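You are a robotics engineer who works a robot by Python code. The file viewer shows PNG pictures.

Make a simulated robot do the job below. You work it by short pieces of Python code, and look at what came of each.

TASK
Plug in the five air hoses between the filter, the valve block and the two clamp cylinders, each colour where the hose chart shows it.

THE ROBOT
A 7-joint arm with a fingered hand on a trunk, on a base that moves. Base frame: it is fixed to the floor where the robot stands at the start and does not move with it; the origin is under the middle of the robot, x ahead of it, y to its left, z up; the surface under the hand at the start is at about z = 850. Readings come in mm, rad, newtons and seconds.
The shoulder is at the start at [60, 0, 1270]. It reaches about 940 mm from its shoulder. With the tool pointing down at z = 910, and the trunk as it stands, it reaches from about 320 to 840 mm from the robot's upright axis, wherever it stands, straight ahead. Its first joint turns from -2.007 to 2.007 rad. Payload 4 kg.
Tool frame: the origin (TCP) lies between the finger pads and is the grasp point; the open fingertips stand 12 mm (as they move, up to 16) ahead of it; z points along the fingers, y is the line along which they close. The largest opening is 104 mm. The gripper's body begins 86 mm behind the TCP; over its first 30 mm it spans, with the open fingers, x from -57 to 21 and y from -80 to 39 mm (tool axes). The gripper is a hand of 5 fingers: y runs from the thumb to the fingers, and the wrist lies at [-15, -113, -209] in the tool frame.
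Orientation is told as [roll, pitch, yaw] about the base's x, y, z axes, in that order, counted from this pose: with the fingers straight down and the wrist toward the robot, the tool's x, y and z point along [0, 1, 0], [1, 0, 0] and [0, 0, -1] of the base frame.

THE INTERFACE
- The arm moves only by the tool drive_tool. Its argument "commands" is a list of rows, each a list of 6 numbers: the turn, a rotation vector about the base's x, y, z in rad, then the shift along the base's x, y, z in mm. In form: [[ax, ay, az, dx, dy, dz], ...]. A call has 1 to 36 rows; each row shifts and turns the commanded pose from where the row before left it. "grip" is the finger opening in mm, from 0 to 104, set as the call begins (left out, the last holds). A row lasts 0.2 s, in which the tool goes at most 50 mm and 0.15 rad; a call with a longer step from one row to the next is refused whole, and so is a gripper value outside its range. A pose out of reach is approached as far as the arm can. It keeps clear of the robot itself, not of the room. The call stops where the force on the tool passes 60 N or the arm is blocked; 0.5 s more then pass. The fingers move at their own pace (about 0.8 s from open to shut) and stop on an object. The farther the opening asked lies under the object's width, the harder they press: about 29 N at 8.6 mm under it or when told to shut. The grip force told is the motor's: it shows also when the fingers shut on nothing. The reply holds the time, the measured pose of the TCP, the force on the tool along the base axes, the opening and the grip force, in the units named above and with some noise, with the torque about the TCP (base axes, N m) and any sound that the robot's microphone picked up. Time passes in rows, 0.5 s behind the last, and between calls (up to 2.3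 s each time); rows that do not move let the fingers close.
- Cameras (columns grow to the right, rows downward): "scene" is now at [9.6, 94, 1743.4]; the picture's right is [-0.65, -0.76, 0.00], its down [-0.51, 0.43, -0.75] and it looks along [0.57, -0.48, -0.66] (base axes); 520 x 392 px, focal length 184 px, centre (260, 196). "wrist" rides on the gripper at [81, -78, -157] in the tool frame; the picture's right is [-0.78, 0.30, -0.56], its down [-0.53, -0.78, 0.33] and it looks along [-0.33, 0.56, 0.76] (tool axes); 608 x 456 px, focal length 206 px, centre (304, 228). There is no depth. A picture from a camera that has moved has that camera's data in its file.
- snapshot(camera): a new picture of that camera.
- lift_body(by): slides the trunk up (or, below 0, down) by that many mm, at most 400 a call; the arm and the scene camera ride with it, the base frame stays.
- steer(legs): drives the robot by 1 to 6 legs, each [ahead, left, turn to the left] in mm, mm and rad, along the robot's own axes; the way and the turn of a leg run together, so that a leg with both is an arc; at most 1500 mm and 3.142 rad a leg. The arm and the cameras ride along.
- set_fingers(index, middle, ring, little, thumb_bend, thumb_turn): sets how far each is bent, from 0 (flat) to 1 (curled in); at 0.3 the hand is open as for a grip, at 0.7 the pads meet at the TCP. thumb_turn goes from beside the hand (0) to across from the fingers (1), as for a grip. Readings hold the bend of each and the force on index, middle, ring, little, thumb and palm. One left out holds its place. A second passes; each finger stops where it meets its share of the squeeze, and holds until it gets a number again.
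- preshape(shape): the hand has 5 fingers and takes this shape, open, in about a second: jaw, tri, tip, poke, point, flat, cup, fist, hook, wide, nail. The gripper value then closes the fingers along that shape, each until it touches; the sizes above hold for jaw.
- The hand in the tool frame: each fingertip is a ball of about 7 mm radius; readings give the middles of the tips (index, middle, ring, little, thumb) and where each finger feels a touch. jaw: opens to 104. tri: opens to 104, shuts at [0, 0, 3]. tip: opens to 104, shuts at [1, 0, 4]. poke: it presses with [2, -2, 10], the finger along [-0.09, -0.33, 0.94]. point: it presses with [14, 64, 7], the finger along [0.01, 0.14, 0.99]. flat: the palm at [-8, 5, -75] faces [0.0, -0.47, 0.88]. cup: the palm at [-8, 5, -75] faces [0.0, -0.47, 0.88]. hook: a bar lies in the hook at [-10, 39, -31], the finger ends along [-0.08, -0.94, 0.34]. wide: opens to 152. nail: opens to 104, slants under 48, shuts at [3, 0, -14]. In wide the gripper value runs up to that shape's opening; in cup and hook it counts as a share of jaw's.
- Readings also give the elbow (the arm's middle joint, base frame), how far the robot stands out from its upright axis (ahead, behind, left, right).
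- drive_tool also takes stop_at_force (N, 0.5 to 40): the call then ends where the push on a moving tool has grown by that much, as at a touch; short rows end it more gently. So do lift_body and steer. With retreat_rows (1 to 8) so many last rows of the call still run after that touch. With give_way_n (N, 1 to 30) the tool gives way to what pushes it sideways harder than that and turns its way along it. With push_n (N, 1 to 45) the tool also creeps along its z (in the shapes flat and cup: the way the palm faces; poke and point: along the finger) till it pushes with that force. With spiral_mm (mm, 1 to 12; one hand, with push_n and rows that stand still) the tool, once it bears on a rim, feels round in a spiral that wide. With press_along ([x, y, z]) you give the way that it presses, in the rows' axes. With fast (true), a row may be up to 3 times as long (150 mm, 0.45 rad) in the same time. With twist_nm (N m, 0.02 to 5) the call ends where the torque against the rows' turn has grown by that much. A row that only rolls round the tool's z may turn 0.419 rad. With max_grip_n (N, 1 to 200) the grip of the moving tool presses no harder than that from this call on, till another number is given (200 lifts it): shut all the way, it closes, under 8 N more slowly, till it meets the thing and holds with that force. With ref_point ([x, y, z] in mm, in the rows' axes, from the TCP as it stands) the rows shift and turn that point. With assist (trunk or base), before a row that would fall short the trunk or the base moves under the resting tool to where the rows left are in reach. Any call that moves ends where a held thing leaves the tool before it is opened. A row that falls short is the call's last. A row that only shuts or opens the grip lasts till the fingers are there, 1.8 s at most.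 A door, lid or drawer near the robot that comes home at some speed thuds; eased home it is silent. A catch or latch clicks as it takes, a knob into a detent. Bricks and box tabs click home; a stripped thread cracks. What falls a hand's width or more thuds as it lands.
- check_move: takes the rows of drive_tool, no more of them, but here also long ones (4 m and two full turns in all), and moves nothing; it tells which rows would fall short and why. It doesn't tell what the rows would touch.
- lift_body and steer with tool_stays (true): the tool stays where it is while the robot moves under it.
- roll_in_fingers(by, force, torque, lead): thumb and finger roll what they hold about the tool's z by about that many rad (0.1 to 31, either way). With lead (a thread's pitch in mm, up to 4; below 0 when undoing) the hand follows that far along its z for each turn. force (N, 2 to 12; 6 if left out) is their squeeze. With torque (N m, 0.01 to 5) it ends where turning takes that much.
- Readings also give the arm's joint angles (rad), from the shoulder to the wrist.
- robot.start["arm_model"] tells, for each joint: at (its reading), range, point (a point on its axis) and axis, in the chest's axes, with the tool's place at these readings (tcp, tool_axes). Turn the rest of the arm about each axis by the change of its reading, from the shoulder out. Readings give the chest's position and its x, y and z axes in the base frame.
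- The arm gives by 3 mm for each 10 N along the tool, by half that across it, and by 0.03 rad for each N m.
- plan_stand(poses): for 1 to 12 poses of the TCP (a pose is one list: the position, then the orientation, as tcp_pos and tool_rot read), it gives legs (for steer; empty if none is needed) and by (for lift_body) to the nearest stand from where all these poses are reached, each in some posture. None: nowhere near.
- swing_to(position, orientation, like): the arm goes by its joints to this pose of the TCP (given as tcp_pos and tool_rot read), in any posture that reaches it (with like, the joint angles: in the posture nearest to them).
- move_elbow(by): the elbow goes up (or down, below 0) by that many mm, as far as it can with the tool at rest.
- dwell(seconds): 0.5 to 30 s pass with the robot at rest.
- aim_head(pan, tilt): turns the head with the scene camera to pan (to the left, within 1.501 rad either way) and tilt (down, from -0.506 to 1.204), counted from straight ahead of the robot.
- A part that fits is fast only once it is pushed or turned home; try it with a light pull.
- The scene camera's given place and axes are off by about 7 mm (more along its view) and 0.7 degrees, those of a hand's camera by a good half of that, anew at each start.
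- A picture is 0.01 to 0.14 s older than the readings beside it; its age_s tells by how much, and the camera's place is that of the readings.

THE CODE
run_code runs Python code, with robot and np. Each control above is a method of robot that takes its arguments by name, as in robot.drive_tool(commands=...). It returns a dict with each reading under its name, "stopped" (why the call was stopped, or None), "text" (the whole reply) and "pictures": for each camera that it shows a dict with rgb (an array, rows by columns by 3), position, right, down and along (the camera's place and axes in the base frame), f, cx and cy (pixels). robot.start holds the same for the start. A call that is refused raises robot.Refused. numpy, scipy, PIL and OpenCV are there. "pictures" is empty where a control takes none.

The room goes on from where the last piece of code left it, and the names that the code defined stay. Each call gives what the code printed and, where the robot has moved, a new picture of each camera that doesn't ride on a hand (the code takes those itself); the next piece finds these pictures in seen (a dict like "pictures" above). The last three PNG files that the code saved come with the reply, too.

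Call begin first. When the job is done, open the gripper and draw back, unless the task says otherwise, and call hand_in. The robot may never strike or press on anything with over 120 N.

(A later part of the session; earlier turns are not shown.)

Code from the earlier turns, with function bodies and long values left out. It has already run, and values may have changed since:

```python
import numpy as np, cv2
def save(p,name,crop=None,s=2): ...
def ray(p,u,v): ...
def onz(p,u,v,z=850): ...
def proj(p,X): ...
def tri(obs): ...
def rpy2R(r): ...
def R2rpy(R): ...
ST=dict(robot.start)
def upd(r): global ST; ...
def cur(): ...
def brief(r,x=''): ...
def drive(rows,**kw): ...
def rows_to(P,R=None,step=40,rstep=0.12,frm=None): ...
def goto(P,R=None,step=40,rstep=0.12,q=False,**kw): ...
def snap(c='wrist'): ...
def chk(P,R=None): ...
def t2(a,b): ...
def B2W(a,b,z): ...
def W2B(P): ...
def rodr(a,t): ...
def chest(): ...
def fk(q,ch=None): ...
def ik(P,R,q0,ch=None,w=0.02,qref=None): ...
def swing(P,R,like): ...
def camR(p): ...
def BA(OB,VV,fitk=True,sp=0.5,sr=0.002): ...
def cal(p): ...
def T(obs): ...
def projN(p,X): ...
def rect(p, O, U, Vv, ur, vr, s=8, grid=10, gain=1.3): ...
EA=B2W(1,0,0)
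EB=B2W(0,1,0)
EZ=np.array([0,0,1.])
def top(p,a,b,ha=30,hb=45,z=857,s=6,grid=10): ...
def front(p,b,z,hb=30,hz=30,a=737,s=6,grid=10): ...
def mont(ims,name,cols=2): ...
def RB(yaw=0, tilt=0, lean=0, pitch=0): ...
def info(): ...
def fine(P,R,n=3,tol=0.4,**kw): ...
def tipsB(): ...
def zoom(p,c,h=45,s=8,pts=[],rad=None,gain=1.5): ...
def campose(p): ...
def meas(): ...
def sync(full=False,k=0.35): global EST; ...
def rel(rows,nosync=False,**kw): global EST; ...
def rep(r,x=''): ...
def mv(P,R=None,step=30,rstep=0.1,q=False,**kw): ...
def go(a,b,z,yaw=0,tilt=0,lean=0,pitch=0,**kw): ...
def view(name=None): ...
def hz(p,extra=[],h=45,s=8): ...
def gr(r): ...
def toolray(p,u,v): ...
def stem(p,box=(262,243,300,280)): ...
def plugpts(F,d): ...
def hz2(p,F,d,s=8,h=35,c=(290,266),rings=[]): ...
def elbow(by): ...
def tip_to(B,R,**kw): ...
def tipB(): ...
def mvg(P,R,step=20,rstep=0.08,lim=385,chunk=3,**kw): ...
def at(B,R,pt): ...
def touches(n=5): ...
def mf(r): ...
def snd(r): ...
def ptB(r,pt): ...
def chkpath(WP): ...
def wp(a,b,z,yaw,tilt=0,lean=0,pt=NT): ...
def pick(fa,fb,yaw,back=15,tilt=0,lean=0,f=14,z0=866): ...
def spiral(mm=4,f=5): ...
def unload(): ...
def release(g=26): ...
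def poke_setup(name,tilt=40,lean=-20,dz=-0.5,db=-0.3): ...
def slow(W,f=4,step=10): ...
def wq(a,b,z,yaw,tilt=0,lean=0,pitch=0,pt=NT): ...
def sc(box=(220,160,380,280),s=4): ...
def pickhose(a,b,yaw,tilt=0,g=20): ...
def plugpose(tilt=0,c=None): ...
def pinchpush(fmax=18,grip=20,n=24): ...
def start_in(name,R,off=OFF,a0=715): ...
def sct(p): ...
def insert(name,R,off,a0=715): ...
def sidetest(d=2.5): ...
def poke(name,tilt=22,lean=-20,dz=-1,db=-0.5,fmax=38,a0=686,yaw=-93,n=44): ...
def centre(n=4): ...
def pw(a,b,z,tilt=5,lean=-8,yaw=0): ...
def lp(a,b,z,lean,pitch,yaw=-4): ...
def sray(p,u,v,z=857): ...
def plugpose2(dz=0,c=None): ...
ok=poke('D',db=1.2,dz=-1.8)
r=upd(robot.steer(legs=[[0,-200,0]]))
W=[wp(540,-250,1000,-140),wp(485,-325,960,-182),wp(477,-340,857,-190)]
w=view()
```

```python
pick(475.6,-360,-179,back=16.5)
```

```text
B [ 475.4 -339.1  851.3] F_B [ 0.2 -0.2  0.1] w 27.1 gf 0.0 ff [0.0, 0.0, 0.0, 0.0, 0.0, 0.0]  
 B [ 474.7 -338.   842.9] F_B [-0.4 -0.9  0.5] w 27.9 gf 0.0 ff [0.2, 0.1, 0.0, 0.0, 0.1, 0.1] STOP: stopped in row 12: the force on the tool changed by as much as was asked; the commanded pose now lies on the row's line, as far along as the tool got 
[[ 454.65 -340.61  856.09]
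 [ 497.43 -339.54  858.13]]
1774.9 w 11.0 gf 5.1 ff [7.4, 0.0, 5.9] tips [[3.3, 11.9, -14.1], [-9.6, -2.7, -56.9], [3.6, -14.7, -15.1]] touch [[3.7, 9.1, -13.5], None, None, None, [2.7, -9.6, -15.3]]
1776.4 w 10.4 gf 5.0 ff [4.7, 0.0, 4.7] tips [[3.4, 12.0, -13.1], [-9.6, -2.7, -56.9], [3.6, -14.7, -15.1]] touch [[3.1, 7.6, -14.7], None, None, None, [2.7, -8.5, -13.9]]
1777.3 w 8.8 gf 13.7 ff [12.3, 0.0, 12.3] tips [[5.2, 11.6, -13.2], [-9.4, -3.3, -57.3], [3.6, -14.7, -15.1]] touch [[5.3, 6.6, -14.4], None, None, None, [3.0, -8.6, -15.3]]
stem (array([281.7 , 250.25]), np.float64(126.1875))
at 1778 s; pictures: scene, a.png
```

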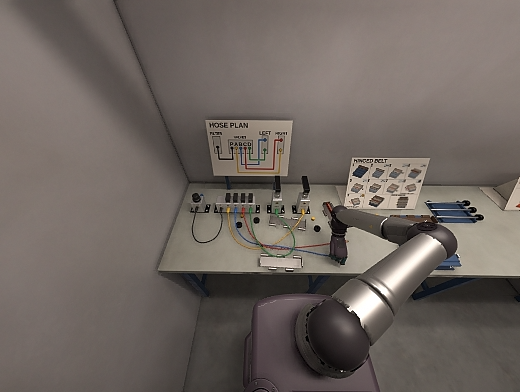

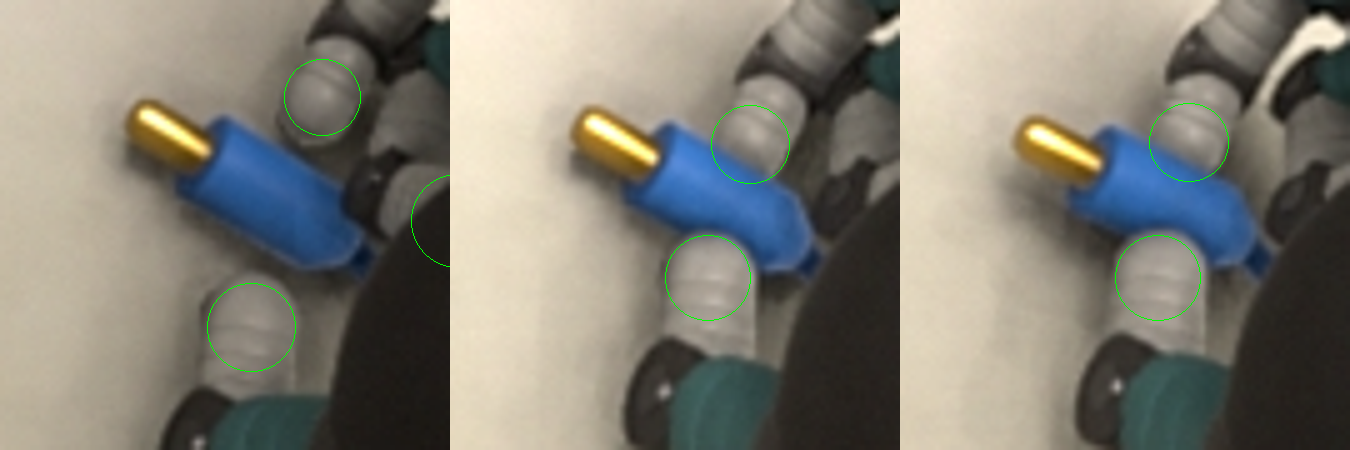

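```python
mvg(*wp(480,-335,905,-178),step=10)
mvg(*wp(545,-290,950,-145),step=12); gr(ST)
mvg(*wp(610,-190,975,-110),step=12); gr(ST)
w=view(); save(w,'c.png')
mvg(*wq(650,-80,970,-92,0,0,1),step=12); gr(ST)
slow(wq(680,-56,958,-90,0,0,1),f=4,step=8); info()
mid,X,ax,p=plugpose2(0); tipT=X+7*ax; print(tipT,tipB())
save(p,'b.png'); hz2(p,X-7*ax,ax,s=10,h=35,c=(285,256)).save('a.png')
```

```text
B [ 479.7 -331.9  891.9] F_B [ 0.9  0.4 -0.4] w 8.9 gf 13.5 ff [13.3, 0.0, 0.0, 0.1, 13.3, 0.0]  
  B [ 479.68 -331.9   891.9 ] q [ 0.99  1.44  0.88  1.49  2.   -1.52  0.27] elbow [ 333. -418. 1318.] wrist [ 591. -314. 1100.]
 B [ 543.1 -286.5  933.5] F_B [-0.7 -0.8 -0.6] w 8.9 gf 14.2 ff [13.3, 0.0, 0.0, 0.0, 13.0, 0.0]  
  B [ 543.07 -286.53  933.5 ] q [ 0.79  1.36  0.94  1.52  1.84 -1.6  -0.02] elbow [ 385. -364. 1346.] wrist [ 627. -211. 1145.]
1783.6 w 8.9 gf 14.2 ff [13.3, 0.0, 13.0] tips [[3.1, 10.3, -12.4], [-9.4, -3.3, -57.3], [3.7, -13.8, -15.3]] touch [[2.9, 6.8, -14.3], None, None, None, [4.4, -9.5, -13.6]]
 B [ 609.6 -189.2  959.7] F_B [0.  0.3 0.7] w 8.9 gf 14.3 ff [13.2, 0.0, 0.0, 0.0, 13.0, 0.1]  
  B [ 609.61 -189.19  959.7 ] q [ 0.53  1.32  0.97  1.54  1.66 -1.61 -0.31] elbow [ 434. -295. 1359.] wrist [ 633.  -75. 1168.]
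1788.1 w 8.9 gf 14.3 ff [13.2, 0.0, 13.0] tips [[3.1, 10.3, -12.4], [-9.4, -3.3, -57.3], [3.7, -13.8, -15.3]] touch [[2.7, 7.4, -13.8], None, None, None, [3.6, -9.1, -13.4]]
 B [646.5 -80.6 956.3] F_B [ 0.3 -0.1 -0.8] w 9.0 gf 13.9 ff [14.6, 0.0, 0.1, 0.0, 14.4, 0.0]  
  B [646.49 -80.64 956.3 ] q [ 0.29  1.35  0.98  1.45  1.58 -1.6  -0.43] elbow [ 471. -218. 1347.] wrist [ 631.   36. 1166.]
1793.6 w 9.0 gf 13.9 ff [14.6, 0.0, 14.4] tips [[3.4, 10.9, -14.2], [-9.4, -3.3, -57.3], [3.4, -14.4, -15.4]] touch [[3.4, 6.3, -14.4], None, None, None, [3.7, -9.1, -14.6]]
 B [676.7 -57.3 942.8] F_B [ 0.1 -0.1  0. ] w 9.0 gf 13.9 ff [14.6, 0.0, 0.0, 0.0, 14.4, 0.0]  
  B [676.72 -57.29 942.8 ] q [ 0.2   1.41  0.96  1.3   1.57 -1.59 -0.51] elbow [ 483. -193. 1328.] wrist [ 658.   57. 1153.]
touch [[2.9, 6.8, -13.8], [2.9, -9.1, -15.3]] px [282.55 248.39] dist 25.0 ax [ 1.   -0.04  0.  ] axB [1.   0.05 0.02]
[ 34.84  -2.52 -14.51] [711.34 -53.84 958.42]
at 1797 s; pictures: scene, c.png, b.png, a.png
```

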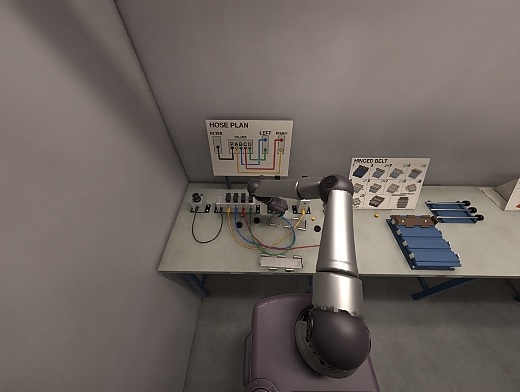

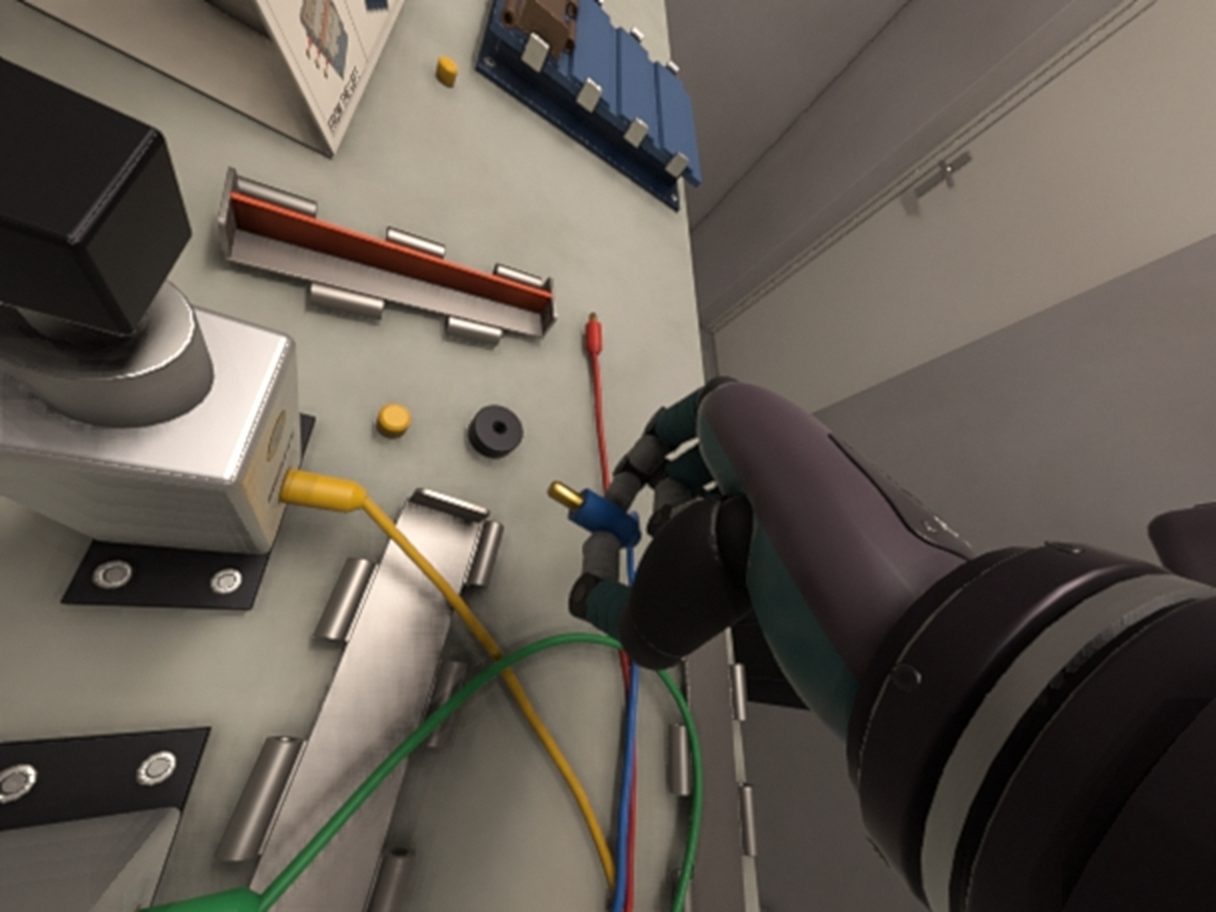

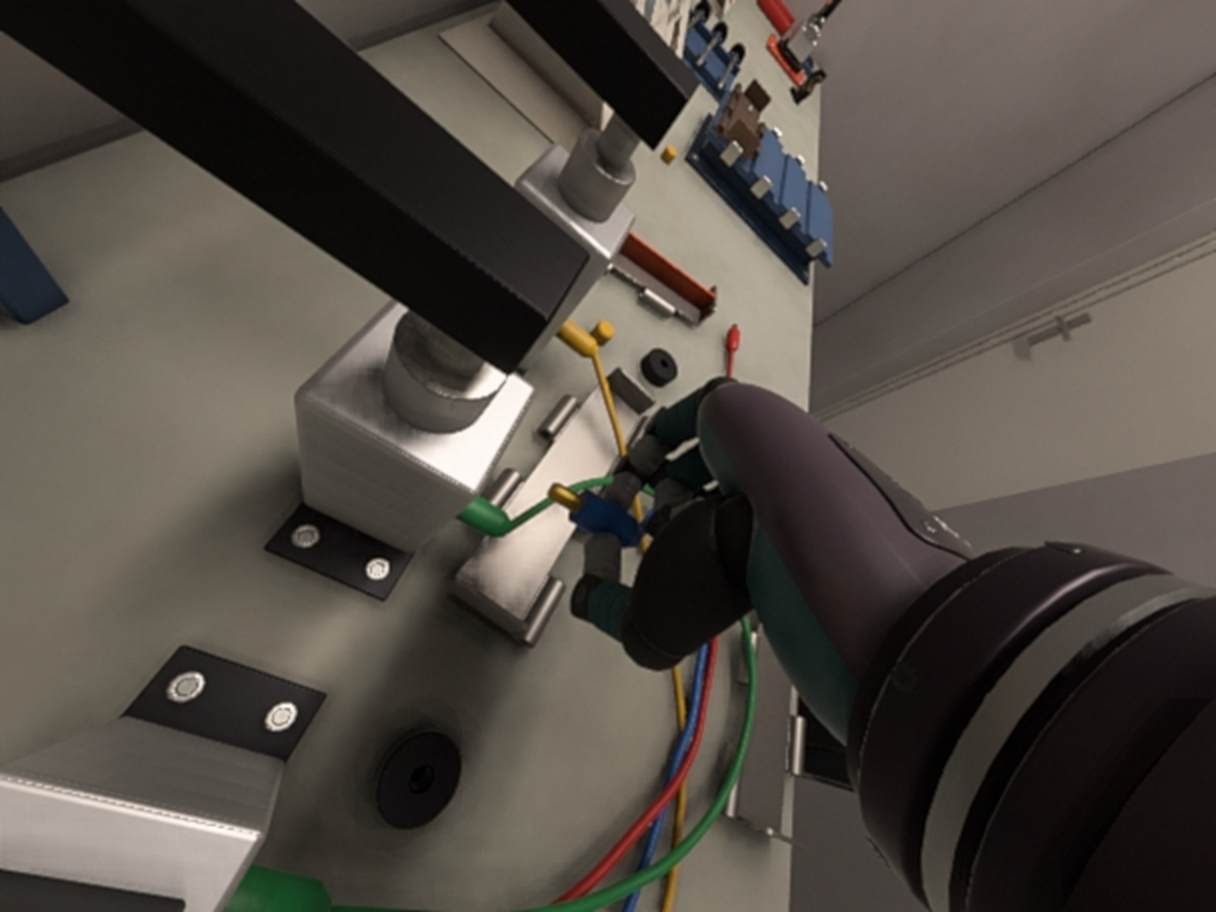

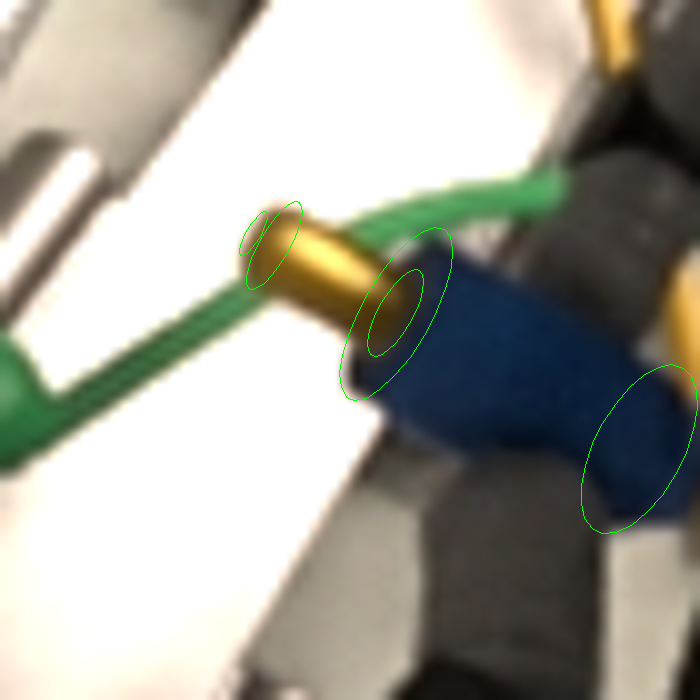

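```python
def pinchpush(fmax=17,grip=20,n=22,amax=748.5):
    r=rel([[0]*6]*3,grip=0,max_grip_n=grip,nosync=True); F=mf(r); w0=r['width']; hi=0
    for i in range(n):
        lat=np.clip(F[1:]*0.25,-0.6,0.6)
        r=rel([[0,0,0,*(EA*1.2+EB*lat[0]+EZ*lat[1])]]+[[0]*6]*3,nosync=True); F=mf(r); t=r.get('touch'); Tq=W2B(r['ft_torque']); tp=ptB(r,tipT)
        print(i,'tip',tp.round(1),'F',F.round(1),'T',Tq,'w',r['width'],r['finger forces'],[t[0],t[4]] if t else None,snd(r),r['stopped'] or '')
        if F[0]<-fmax or r['stopped'] or snd(r) or np.linalg.norm(Tq)>0.15+0.02*abs(F[0]) or r['width']<w0-1.0 or tp[0]>amax: break
    return r
R=RB(-92,0,0,0)
r=start_in('Lu',R,np.array([0,0.5,-0.2]),a0=720); gr(r)
if tipB()[0]<740.3: sidetest(2)
```

```text
B [695.2 -56.9 935.1] F_B [-0.9 -0.1 -0.5] w 8.5 gf 14.1 ff [13.1, 0.1, 0.0, 0.0, 12.8, 0.0]  
 B [705.4 -56.7 935.3] F_B [-0.  -0.3  0. ] w 8.8 gf 13.9 ff [14.4, 0.0, 0.1, 0.1, 14.0, 0.0] STOP: stopped in row 14: the force on the tool changed by as much as was asked; the commanded pose now lies on the row's line, as far along as the tool got 
tip [740.59 -55.8  950.15] aim [736.3  -55.56 948.98]
1803.2 w 8.8 gf 13.9 ff [14.4, 0.0, 14.0] tips [[2.8, 11.3, -12.9], [-9.4, -3.3, -57.3], [1.9, -14.5, -14.4]] touch [[2.6, 7.1, -13.9], None, None, None, [3.7, -8.9, -15.1]]
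at 1803 s; pictures: scene
```

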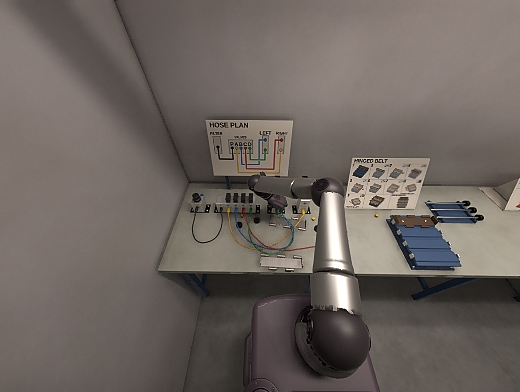

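```python
r=pinchpush(); unload(); w=view('b.png')
```

```text
0 tip [740.8 -55.  949.3] F [-2.4 -1.3 -0.2] T [-0.   -0.03 -0.04] w 8.9 [18.3, 0.0, 0.0, 0.0, 16.7, 0.0] [[4.5, 7.6, -14.1], [2.6, -9.0, -15.3]] [] 
1 tip [741.4 -55.4 949.1] F [-4.7 -0.8  0.2] T [ 0.04 -0.05 -0.03] w 8.9 [17.8, 0.1, 0.0, 0.1, 16.7, 0.0] [[4.7, 7.6, -14.2], [3.1, -8.4, -15.0]] [] 
2 tip [742.2 -56.4 949.8] F [-4.7 -0.5 -0.5] T [ 0.03 -0.05  0.  ] w 8.9 [17.7, 0.0, 0.0, 0.0, 17.1, 0.1] [[3.8, 6.7, -14.3], [3.3, -9.4, -14.9]] [] 
3 tip [743.2 -55.1 950.5] F [-5.1 -0.3 -0.1] T [-0.02 -0.08  0.  ] w 8.5 [17.6, 0.0, 0.0, 0.0, 17.5, 0.0] [[4.0, 7.0, -14.2], [3.9, -9.3, -14.4]] [] 
4 tip [744.  -55.9 948.1] F [-7.  -0.4 -0.2] T [-0.01 -0.09  0.02] w 8.5 [17.4, 0.0, 0.0, 0.0, 17.4, 0.0] [[4.1, 6.8, -14.1], [4.3, -9.3, -15.0]] [] 
5 tip [744.6 -56.2 948. ] F [-8.  -0.1  0.1] T [-0.03 -0.16  0.01] w 8.5 [17.3, 0.0, 0.0, 0.0, 17.8, 0.1] [[4.0, 6.3, -14.6], [3.1, -8.8, -15.0]] [] 
6 tip [745.8 -55.5 948.5] F [-9.1 -0.1  0.2] T [-0.01 -0.14  0.06] w 8.5 [17.6, 0.0, 0.0, 0.0, 17.4, 0.1] [[4.5, 6.5, -14.2], [3.1, -9.3, -15.3]] [] 
7 tip [744.7 -55.2 950.1] F [-11.   -0.3  -0.3] T [-0.02 -0.18 -0.02] w 8.5 [17.6, 0.1, 0.1, 0.1, 17.4, 0.0] [[4.1, 7.5, -14.6], [4.6, -8.8, -14.5]] [] 
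8 tip [745.7 -55.1 949.4] F [-13.9  -0.5   1.1] T [ 0.02 -0.22  0.01] w 8.5 [17.8, 0.1, 0.1, 0.0, 17.4, 0.0] [[4.0, 7.1, -14.3], [3.6, -9.1, -14.9]] [] 
9 tip [747.8 -55.2 948.1] F [-15.9   0.    0.7] T [ 0.04 -0.22  0.01] w 8.5 [17.3, 0.0, 0.0, 0.0, 17.9, 0.1] [[4.2, 6.5, -13.8], [3.6, -9.2, -14.8]] [] 
10 tip [748.1 -55.  948.2] F [-16.2  -0.3   0.6] T [ 0.02 -0.22  0.  ] w 8.5 [17.5, 0.1, 0.0, 0.1, 17.3, 0.0] [[4.0, 7.4, -13.9], [2.5, -9.0, -15.5]] [] 
11 tip [750.6 -54.8 949.4] F [-12.7  -0.3   0.6] T [ 0.02 -0.17  0.01] w 8.5 [17.7, 0.0, 0.1, 0.0, 17.3, 0.0] [[3.9, 7.1, -14.9], [4.3, -8.5, -15.4]] ['heard: snap'] 
unloaded [-0.09  1.21 -1.52] tip [747.72 -54.41 950.3 ]
at 1817 s; pictures: scene, b.png
```

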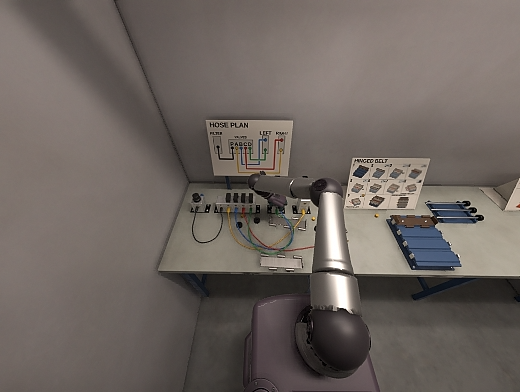

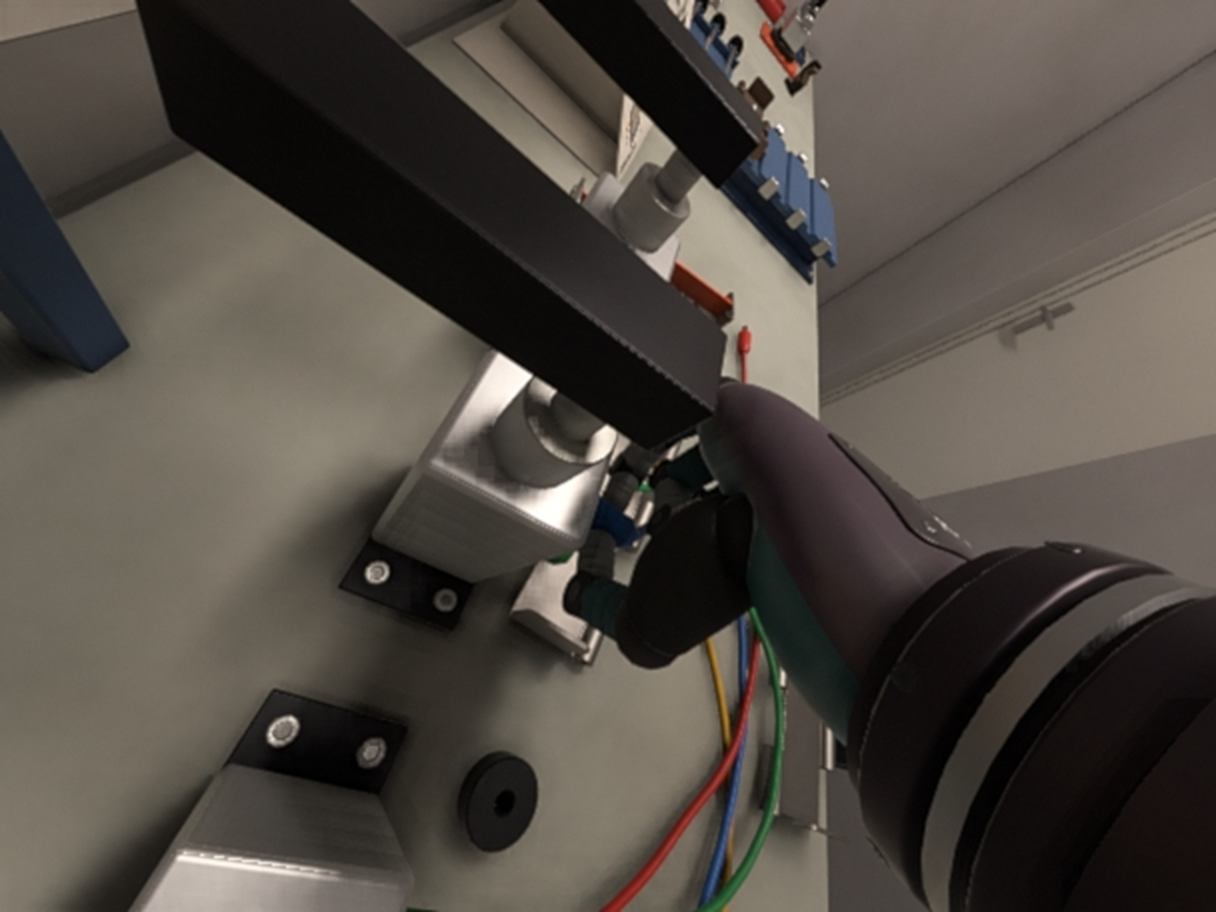

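```python
for i in range(4):
    r=rel([[0,0,0,*(-EA*1.2)]]+[[0]*6]*3,nosync=True); F=mf(r); print(ptB(r,tipT).round(1),F.round(1),r['touch'][0],r['touch'][4],snd(r))
    if F[0]>5: break
r=rel([[0,0,0,*(EA*F[0]/2.4)]]+[[0]*6]*3,nosync=True); print(mf(r))
release(24)
mvg(*wq(665,-56,1000,-90,15,-10,0),step=10)
w=view('b.png'); top(w,715,-56,35,30,z=949,s=10,grid=5).save('a.png')
```

```text
[747.5 -54.7 950.4] [ 2.7  2.4 -1. ] [5.1, 5.9, -14.1] [5.5, -10.5, -14.1] []
[747.5 -55.3 950.7] [ 6.7  2.9 -1.5] [5.5, 6.3, -13.8] [6.3, -9.8, -14.1] []
[ 3.08  2.96 -1.71]
 B [711.6 -57.1 936.5] F_B [ 1.1  0.4 -0.1] w 24.7 gf 0.0 ff [0.0, 0.1, 0.1, 0.1, 0.0, 0.0]  
 B [708.8 -56.6 973. ] F_B [-0.7 -0.2  0.1] w 24.7 gf 0.1 ff [0.1, 0.0, 0.0, 0.0, 0.0, 0.0]  
 B [665.9 -56.8 985.9] F_B [ 0.  -0.2 -0.2] w 24.7 gf 0.0 ff [0.1, 0.0, 0.0, 0.0, 0.0, 0.0]  
  B [665.89 -56.82 985.9 ] q [ 0.38  1.26  1.03  1.63  1.49 -1.39 -0.23] elbow [ 451. -247. 1383.] wrist [ 597.   21. 1201.]
at 1826 s; pictures: scene, b.png, a.png
```

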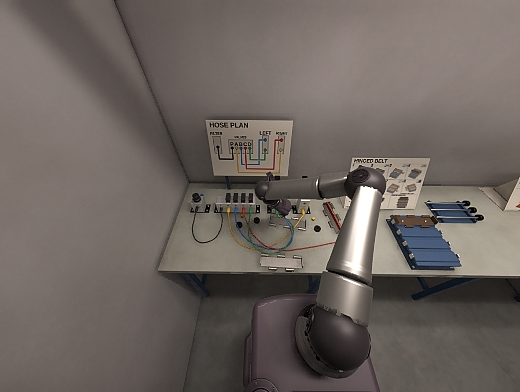

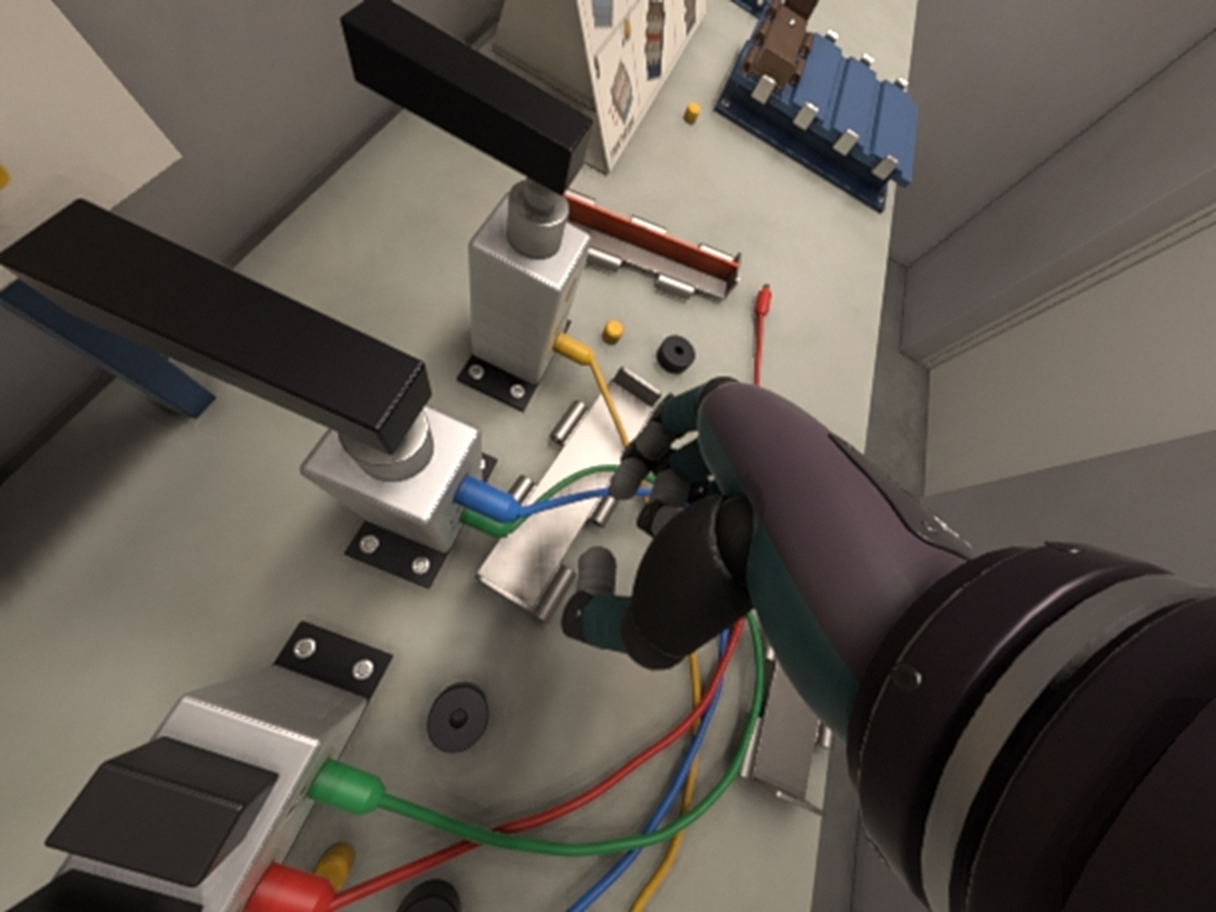

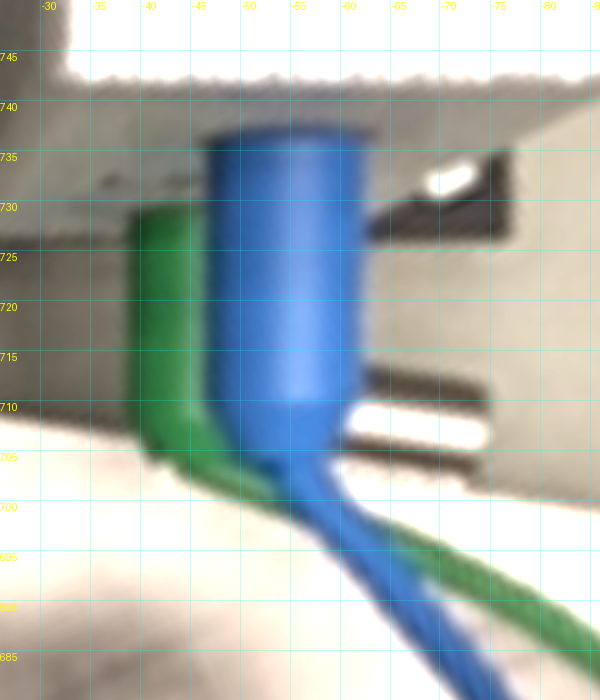

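```python
mvg(*wq(600,-150,1020,-110,0,0,0),step=15)
rel([[0]*6],grip=20,max_grip_n=200)
mvg(*wp(548,-310,940,-172),step=18)
w=view('b.png'); top(w,560,-350,90,120,z=856,s=4.5,grid=10).save('a.png')
```

```text
B [ 596.7 -147.5 1006.2] F_B [ 0.4  0.3 -0.7] w 24.7 gf 0.0 ff [0.0, 0.0, 0.1, 0.0, 0.0, 0.1]  
  B [ 596.71 -147.46 1006.2 ] q [ 0.48  1.23  1.02  1.6   1.77 -1.66 -0.26] elbow [ 437. -276. 1395.] wrist [ 621.  -36. 1215.]
 B [ 547.  -304.7  924.7] F_B [ 0.4 -0.2  0.9] w 20.1 gf 0.0 ff [0.0, 0.1, 0.0, 0.1, 0.0, 0.1]  
  B [ 547.01 -304.71  924.7 ] q [ 0.81  1.41  0.9   1.33  2.07 -1.62  0.18] elbow [ 383. -372. 1330.] wrist [ 657. -274. 1135.]
at 1837 s; pictures: scene, b.png, a.png
```

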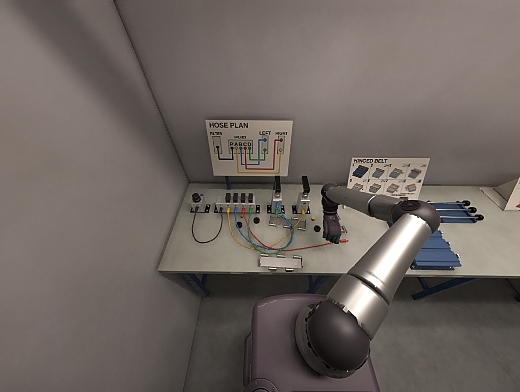

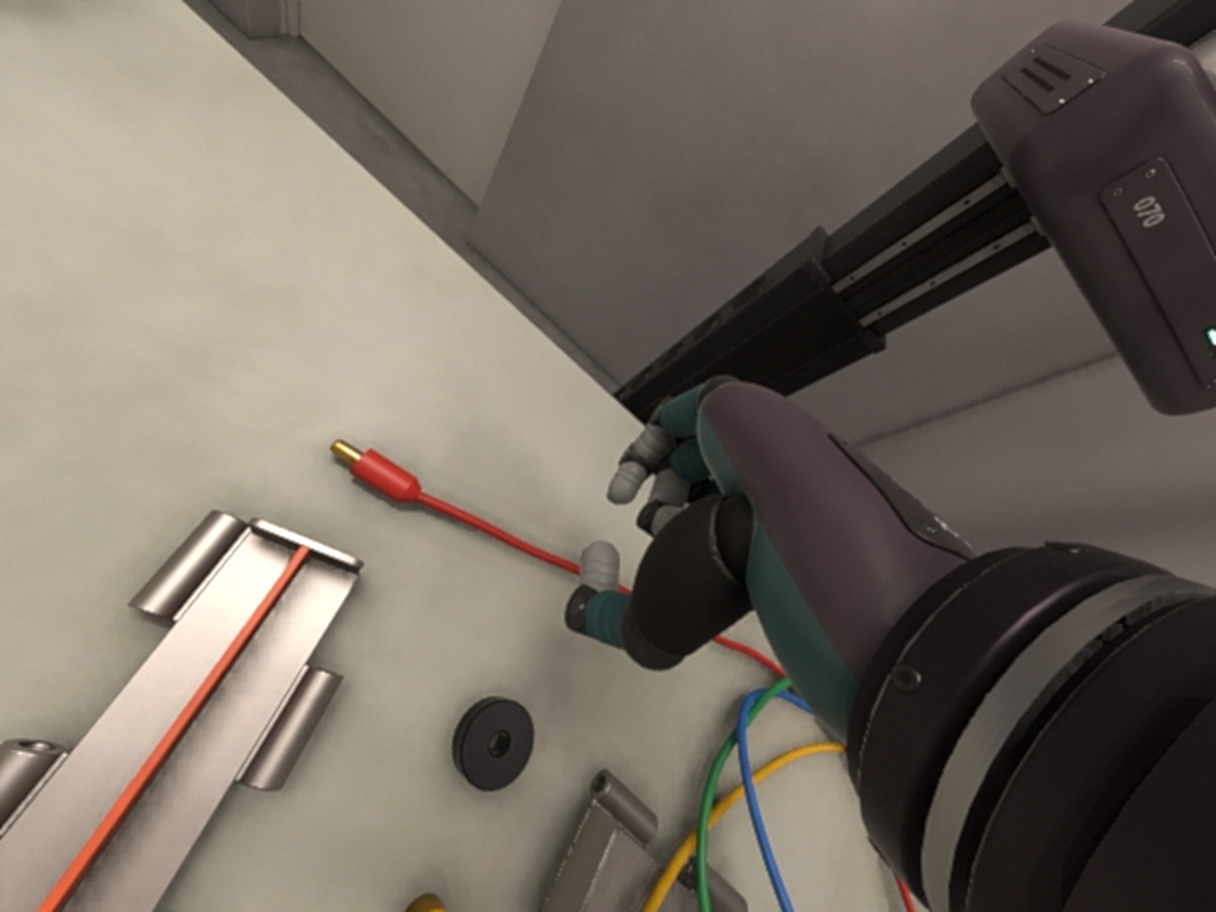

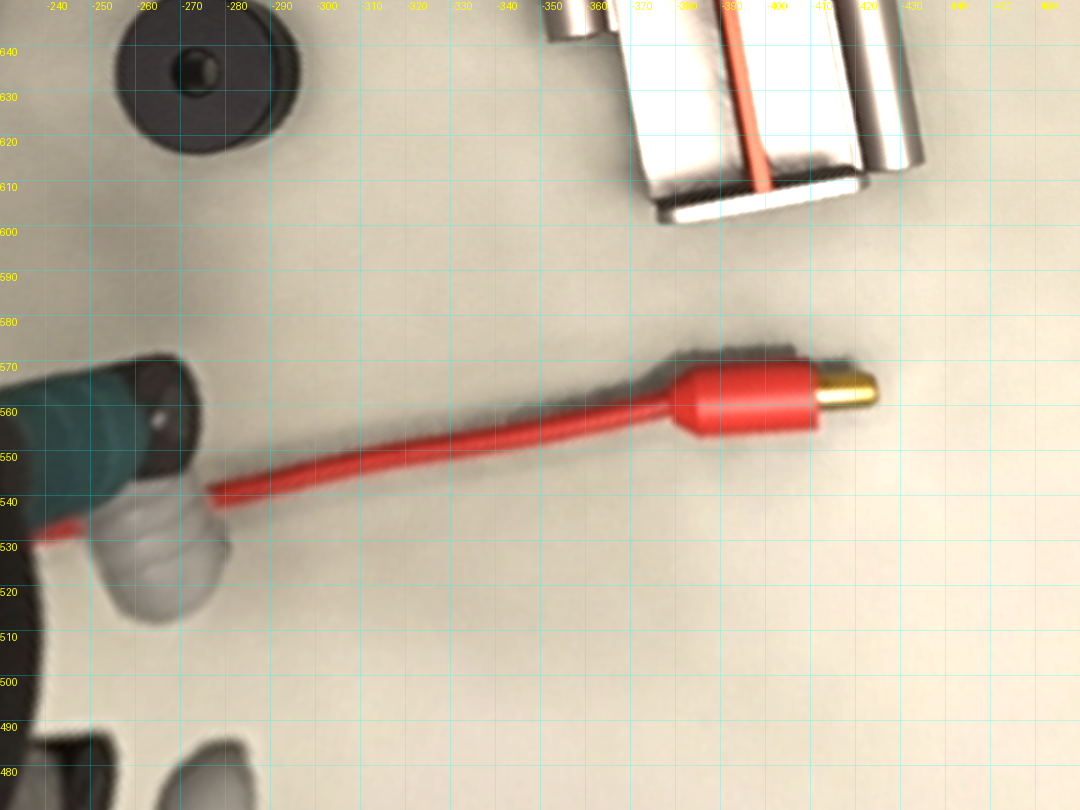

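```python
pickhose(553,-338,-172)
mvg(*wp(515,-340,868,-180),step=6)
mv(*wp(512,-340,860,-180),step=4,stop_at_force=3)
r=rel([[0]*6]*4,grip=20); 
mv(*wp(512,-345,900,-180),step=8)
rel([[0]*6],grip=28,max_grip_n=200)
mvg(*wp(512,-390,900,-180),step=12)
w=view('b.png'); top(w,512,-397,35,45,z=858.7,s=10,grid=5).save('c.png')
```

```text
B [ 551.7 -336.   853.3] F_B [ 0.  -0.1  0. ] w 20.1 gf 0.2 ff [0.0, 0.1, 0.1, 0.0, 0.0, 0.0]  
 B [ 551.6 -335.9  842.9] F_B [0.1 0.2 0.7] w 20.7 gf 0.1 ff [0.7, 0.1, 0.0, 0.0, 0.0, 0.0] STOP: stopped in row 13: the force on the tool changed by as much as was asked; the commanded pose now lies on the row's line, as far along as the tool got 
1846.5 w 0.3 gf 5.8 ff [2.6, 0.1, 0.0] tips [[4.0, 6.2, -12.6], [-7.7, -3.0, -58.2], [2.9, -11.5, -15.8]] touch [[7.2, 9.3, -5.8], None, None, None, None]
1847.7 w 0.0 gf 6.0 ff [0.0, 0.0, 0.0] tips [[4.0, 6.2, -12.6], [-8.3, -2.6, -59.0], [2.9, -11.5, -15.8]] touch None
 B [ 514.  -338.5  854. ] F_B [ 0.5  0.6 -0.4] w 0.0 gf 6.3 ff [0.0, 0.0, 0.1, 0.0, 0.1, 0.0]  
  B [ 513.97 -338.46  854.  ] q [ 0.88  1.53  0.82  1.28  2.05 -1.51  0.21] elbow [ 366. -393. 1287.] wrist [ 628. -322. 1063.]
 B [ 511.7 -338.2  845.3] F_B [-0.5 -0.4 -0.6] w 0.0 gf 6.0 ff [0.1, 0.0, 0.0, 0.0, 0.0, 0.0]  
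 B [ 512.  -342.   885.2] F_B [0.3 0.3 0.1] w 20.4 gf 0.1 ff [0.1, 0.0, 0.1, 0.1, 0.1, 0.1]  
 B [ 511.1 -385.9  885. ] F_B [-0.1  0.8 -0.4] w 28.0 gf 0.0 ff [0.1, 0.0, 0.1, 0.1, 0.0, 0.0]  
  B [ 511.1  -385.87  885.  ] q [ 0.95  1.46  0.82  1.26  2.05 -1.55  0.11] elbow [ 348. -407. 1310.] wrist [ 623. -369. 1095.]
at 1858 s; pictures: scene, a.png, b.png, c.png
```

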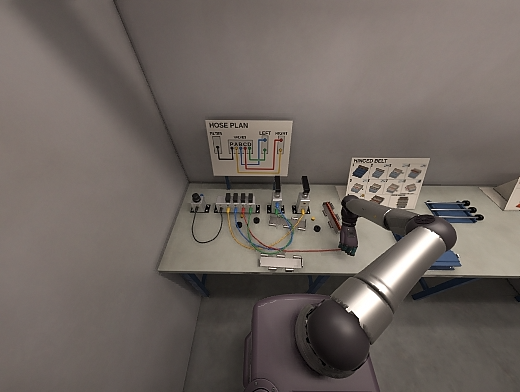

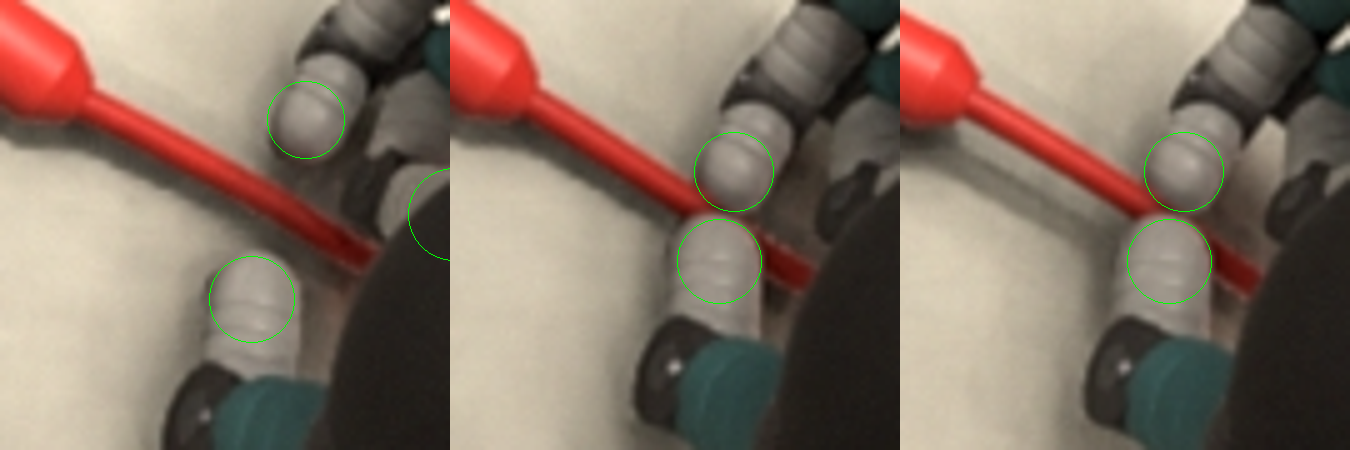

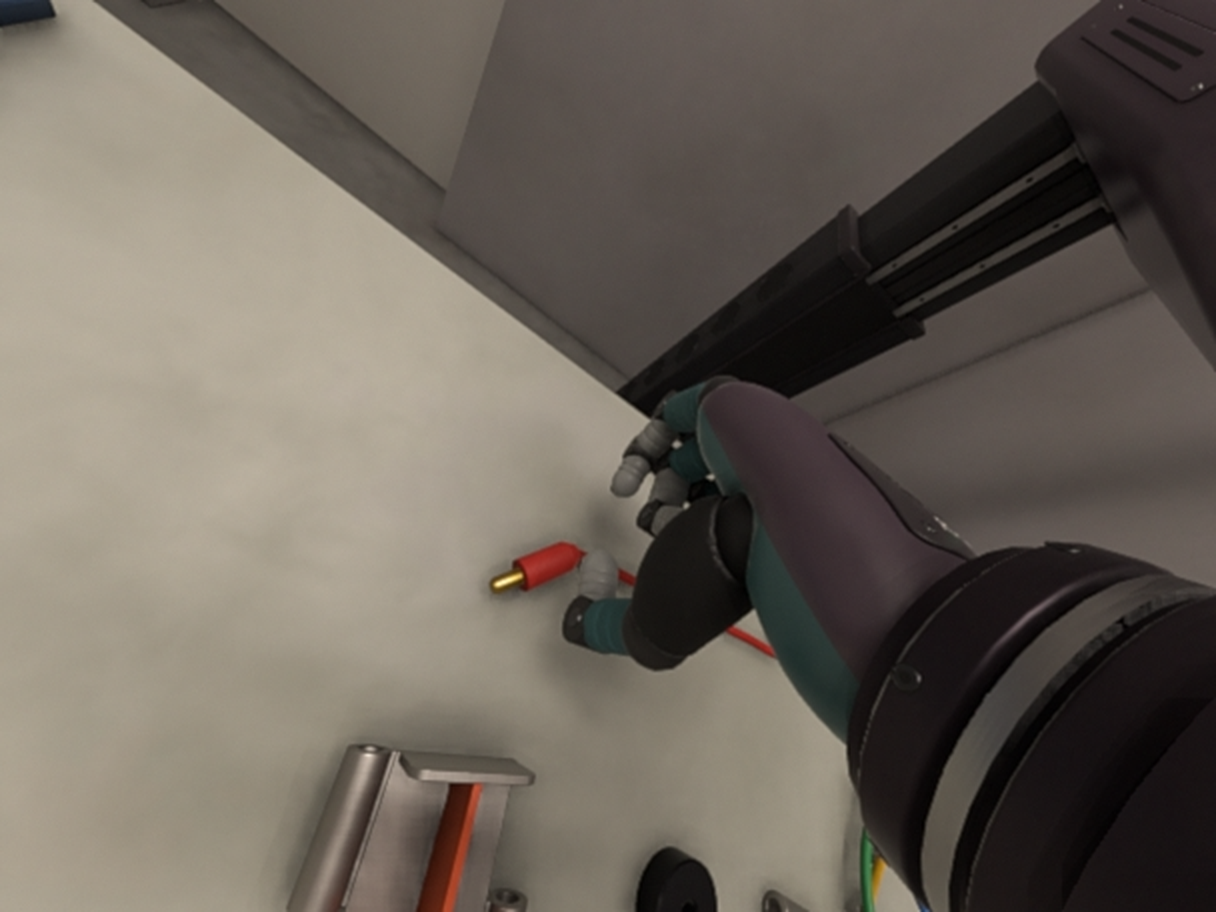

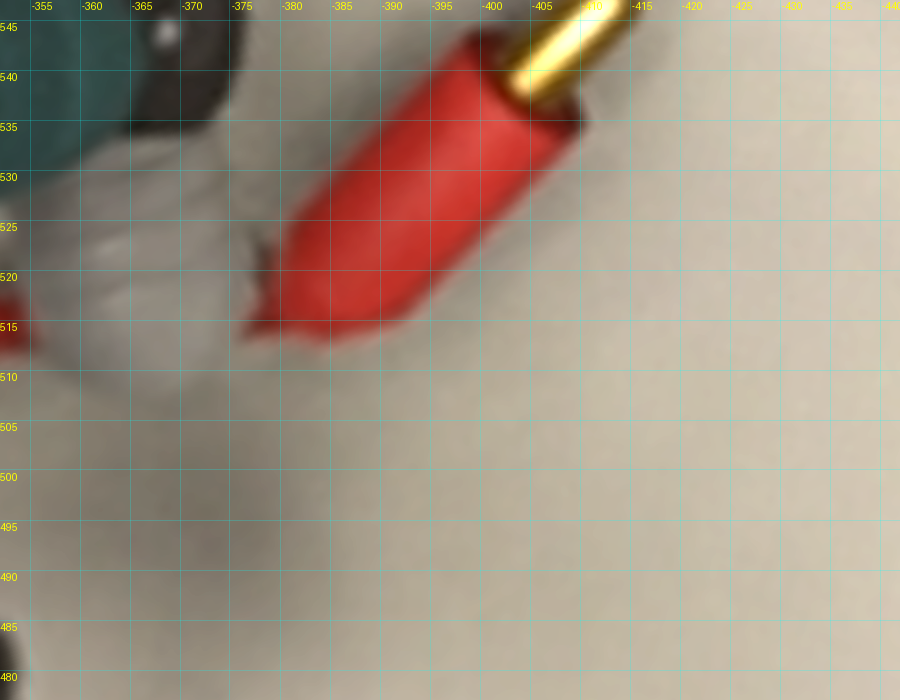

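```python
mvg(*wp(527.5,-393,897,-135),step=12)
w=view(); top(w,532,-397,35,45,z=858.7,s=10,grid=5).save('a.png')
```

```text
B [ 525.3 -389.8  881. ] F_B [-0.2  0.4 -0.1] w 28.0 gf 0.0 ff [0.0, 0.0, 0.1, 0.1, 0.0, 0.0]  
  B [ 525.32 -389.82  881.  ] q [ 0.89  1.39  0.75  1.48  1.67 -1.4  -0.29] elbow [ 358. -392. 1338.] wrist [ 595. -300. 1091.]
at 1863 s; pictures: scene, a.png
```

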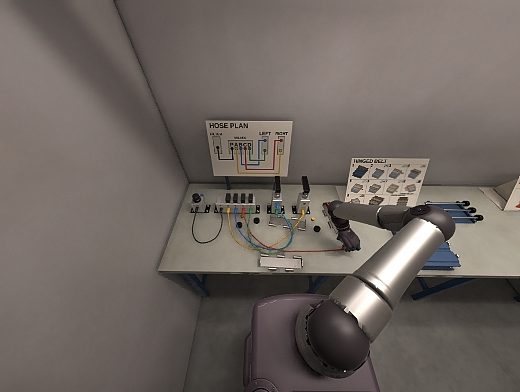

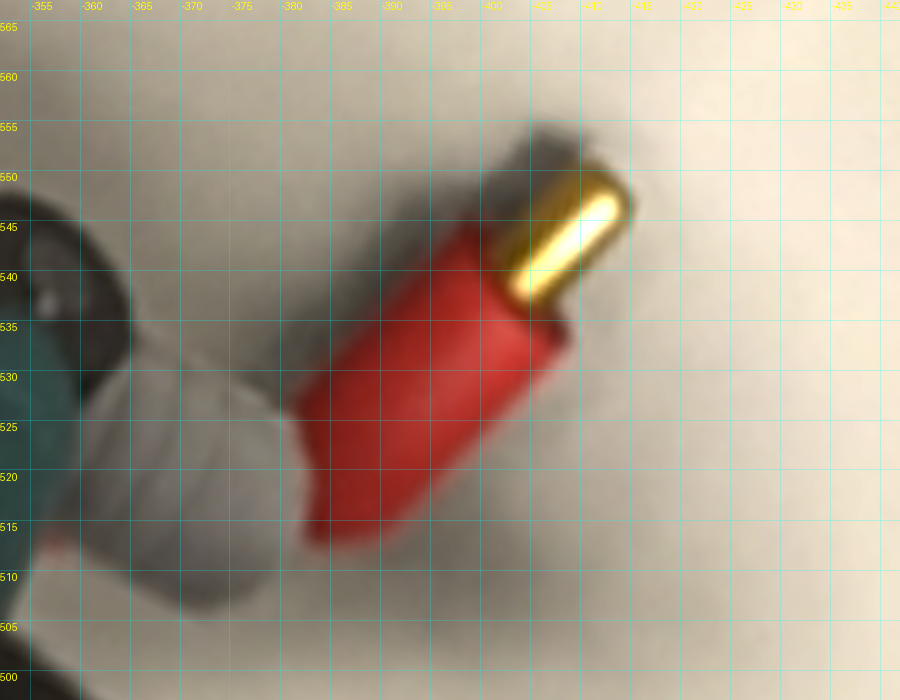

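```python
pick(539,-403.8,-134,back=16.5)
```

```text
B [ 524.1 -390.1  851.8] F_B [0.3 1.1 0.2] w 28.0 gf 0.0 ff [0.0, 0.1, 0.0, 0.1, 0.1, 0.1]  
 B [ 523.3 -390.4  843.3] F_B [-0.4  0.1  1.2] w 27.4 gf 0.1 ff [1.2, 0.0, 0.1, 0.1, 0.0, 0.0] STOP: stopped in row 12: the force on the tool changed by as much as was asked; the commanded pose now lies on the row's line, as far along as the tool got 
[[ 510.16 -406.93  857.48]
 [ 540.84 -375.39  858.81]]
1871.1 w 11.8 gf 4.5 ff [7.0, 0.1, 5.0] tips [[2.9, 12.3, -14.1], [-9.1, -2.9, -56.6], [3.2, -14.5, -14.4]] touch [[4.0, 10.3, -12.5], None, None, None, [2.9, -8.8, -13.4]]
1872.3 w 11.2 gf 4.9 ff [4.4, 0.0, 4.4] tips [[2.9, 12.3, -14.1], [-9.1, -2.9, -56.6], [2.9, -14.9, -15.0]] touch [[3.4, 6.3, -13.2], None, None, None, [3.9, -10.3, -14.8]]
1873.1 w 9.6 gf 14.1 ff [13.0, 0.0, 12.9] tips [[3.1, 10.7, -14.7], [-8.8, -2.2, -58.0], [1.8, -13.6, -15.0]] touch [[3.0, 7.0, -13.5], None, None, None, [1.2, -9.0, -15.2]]
stem (array([284.37, 250.49]), np.float64(121.1875))
at 1873 s; pictures: scene, a.png
```

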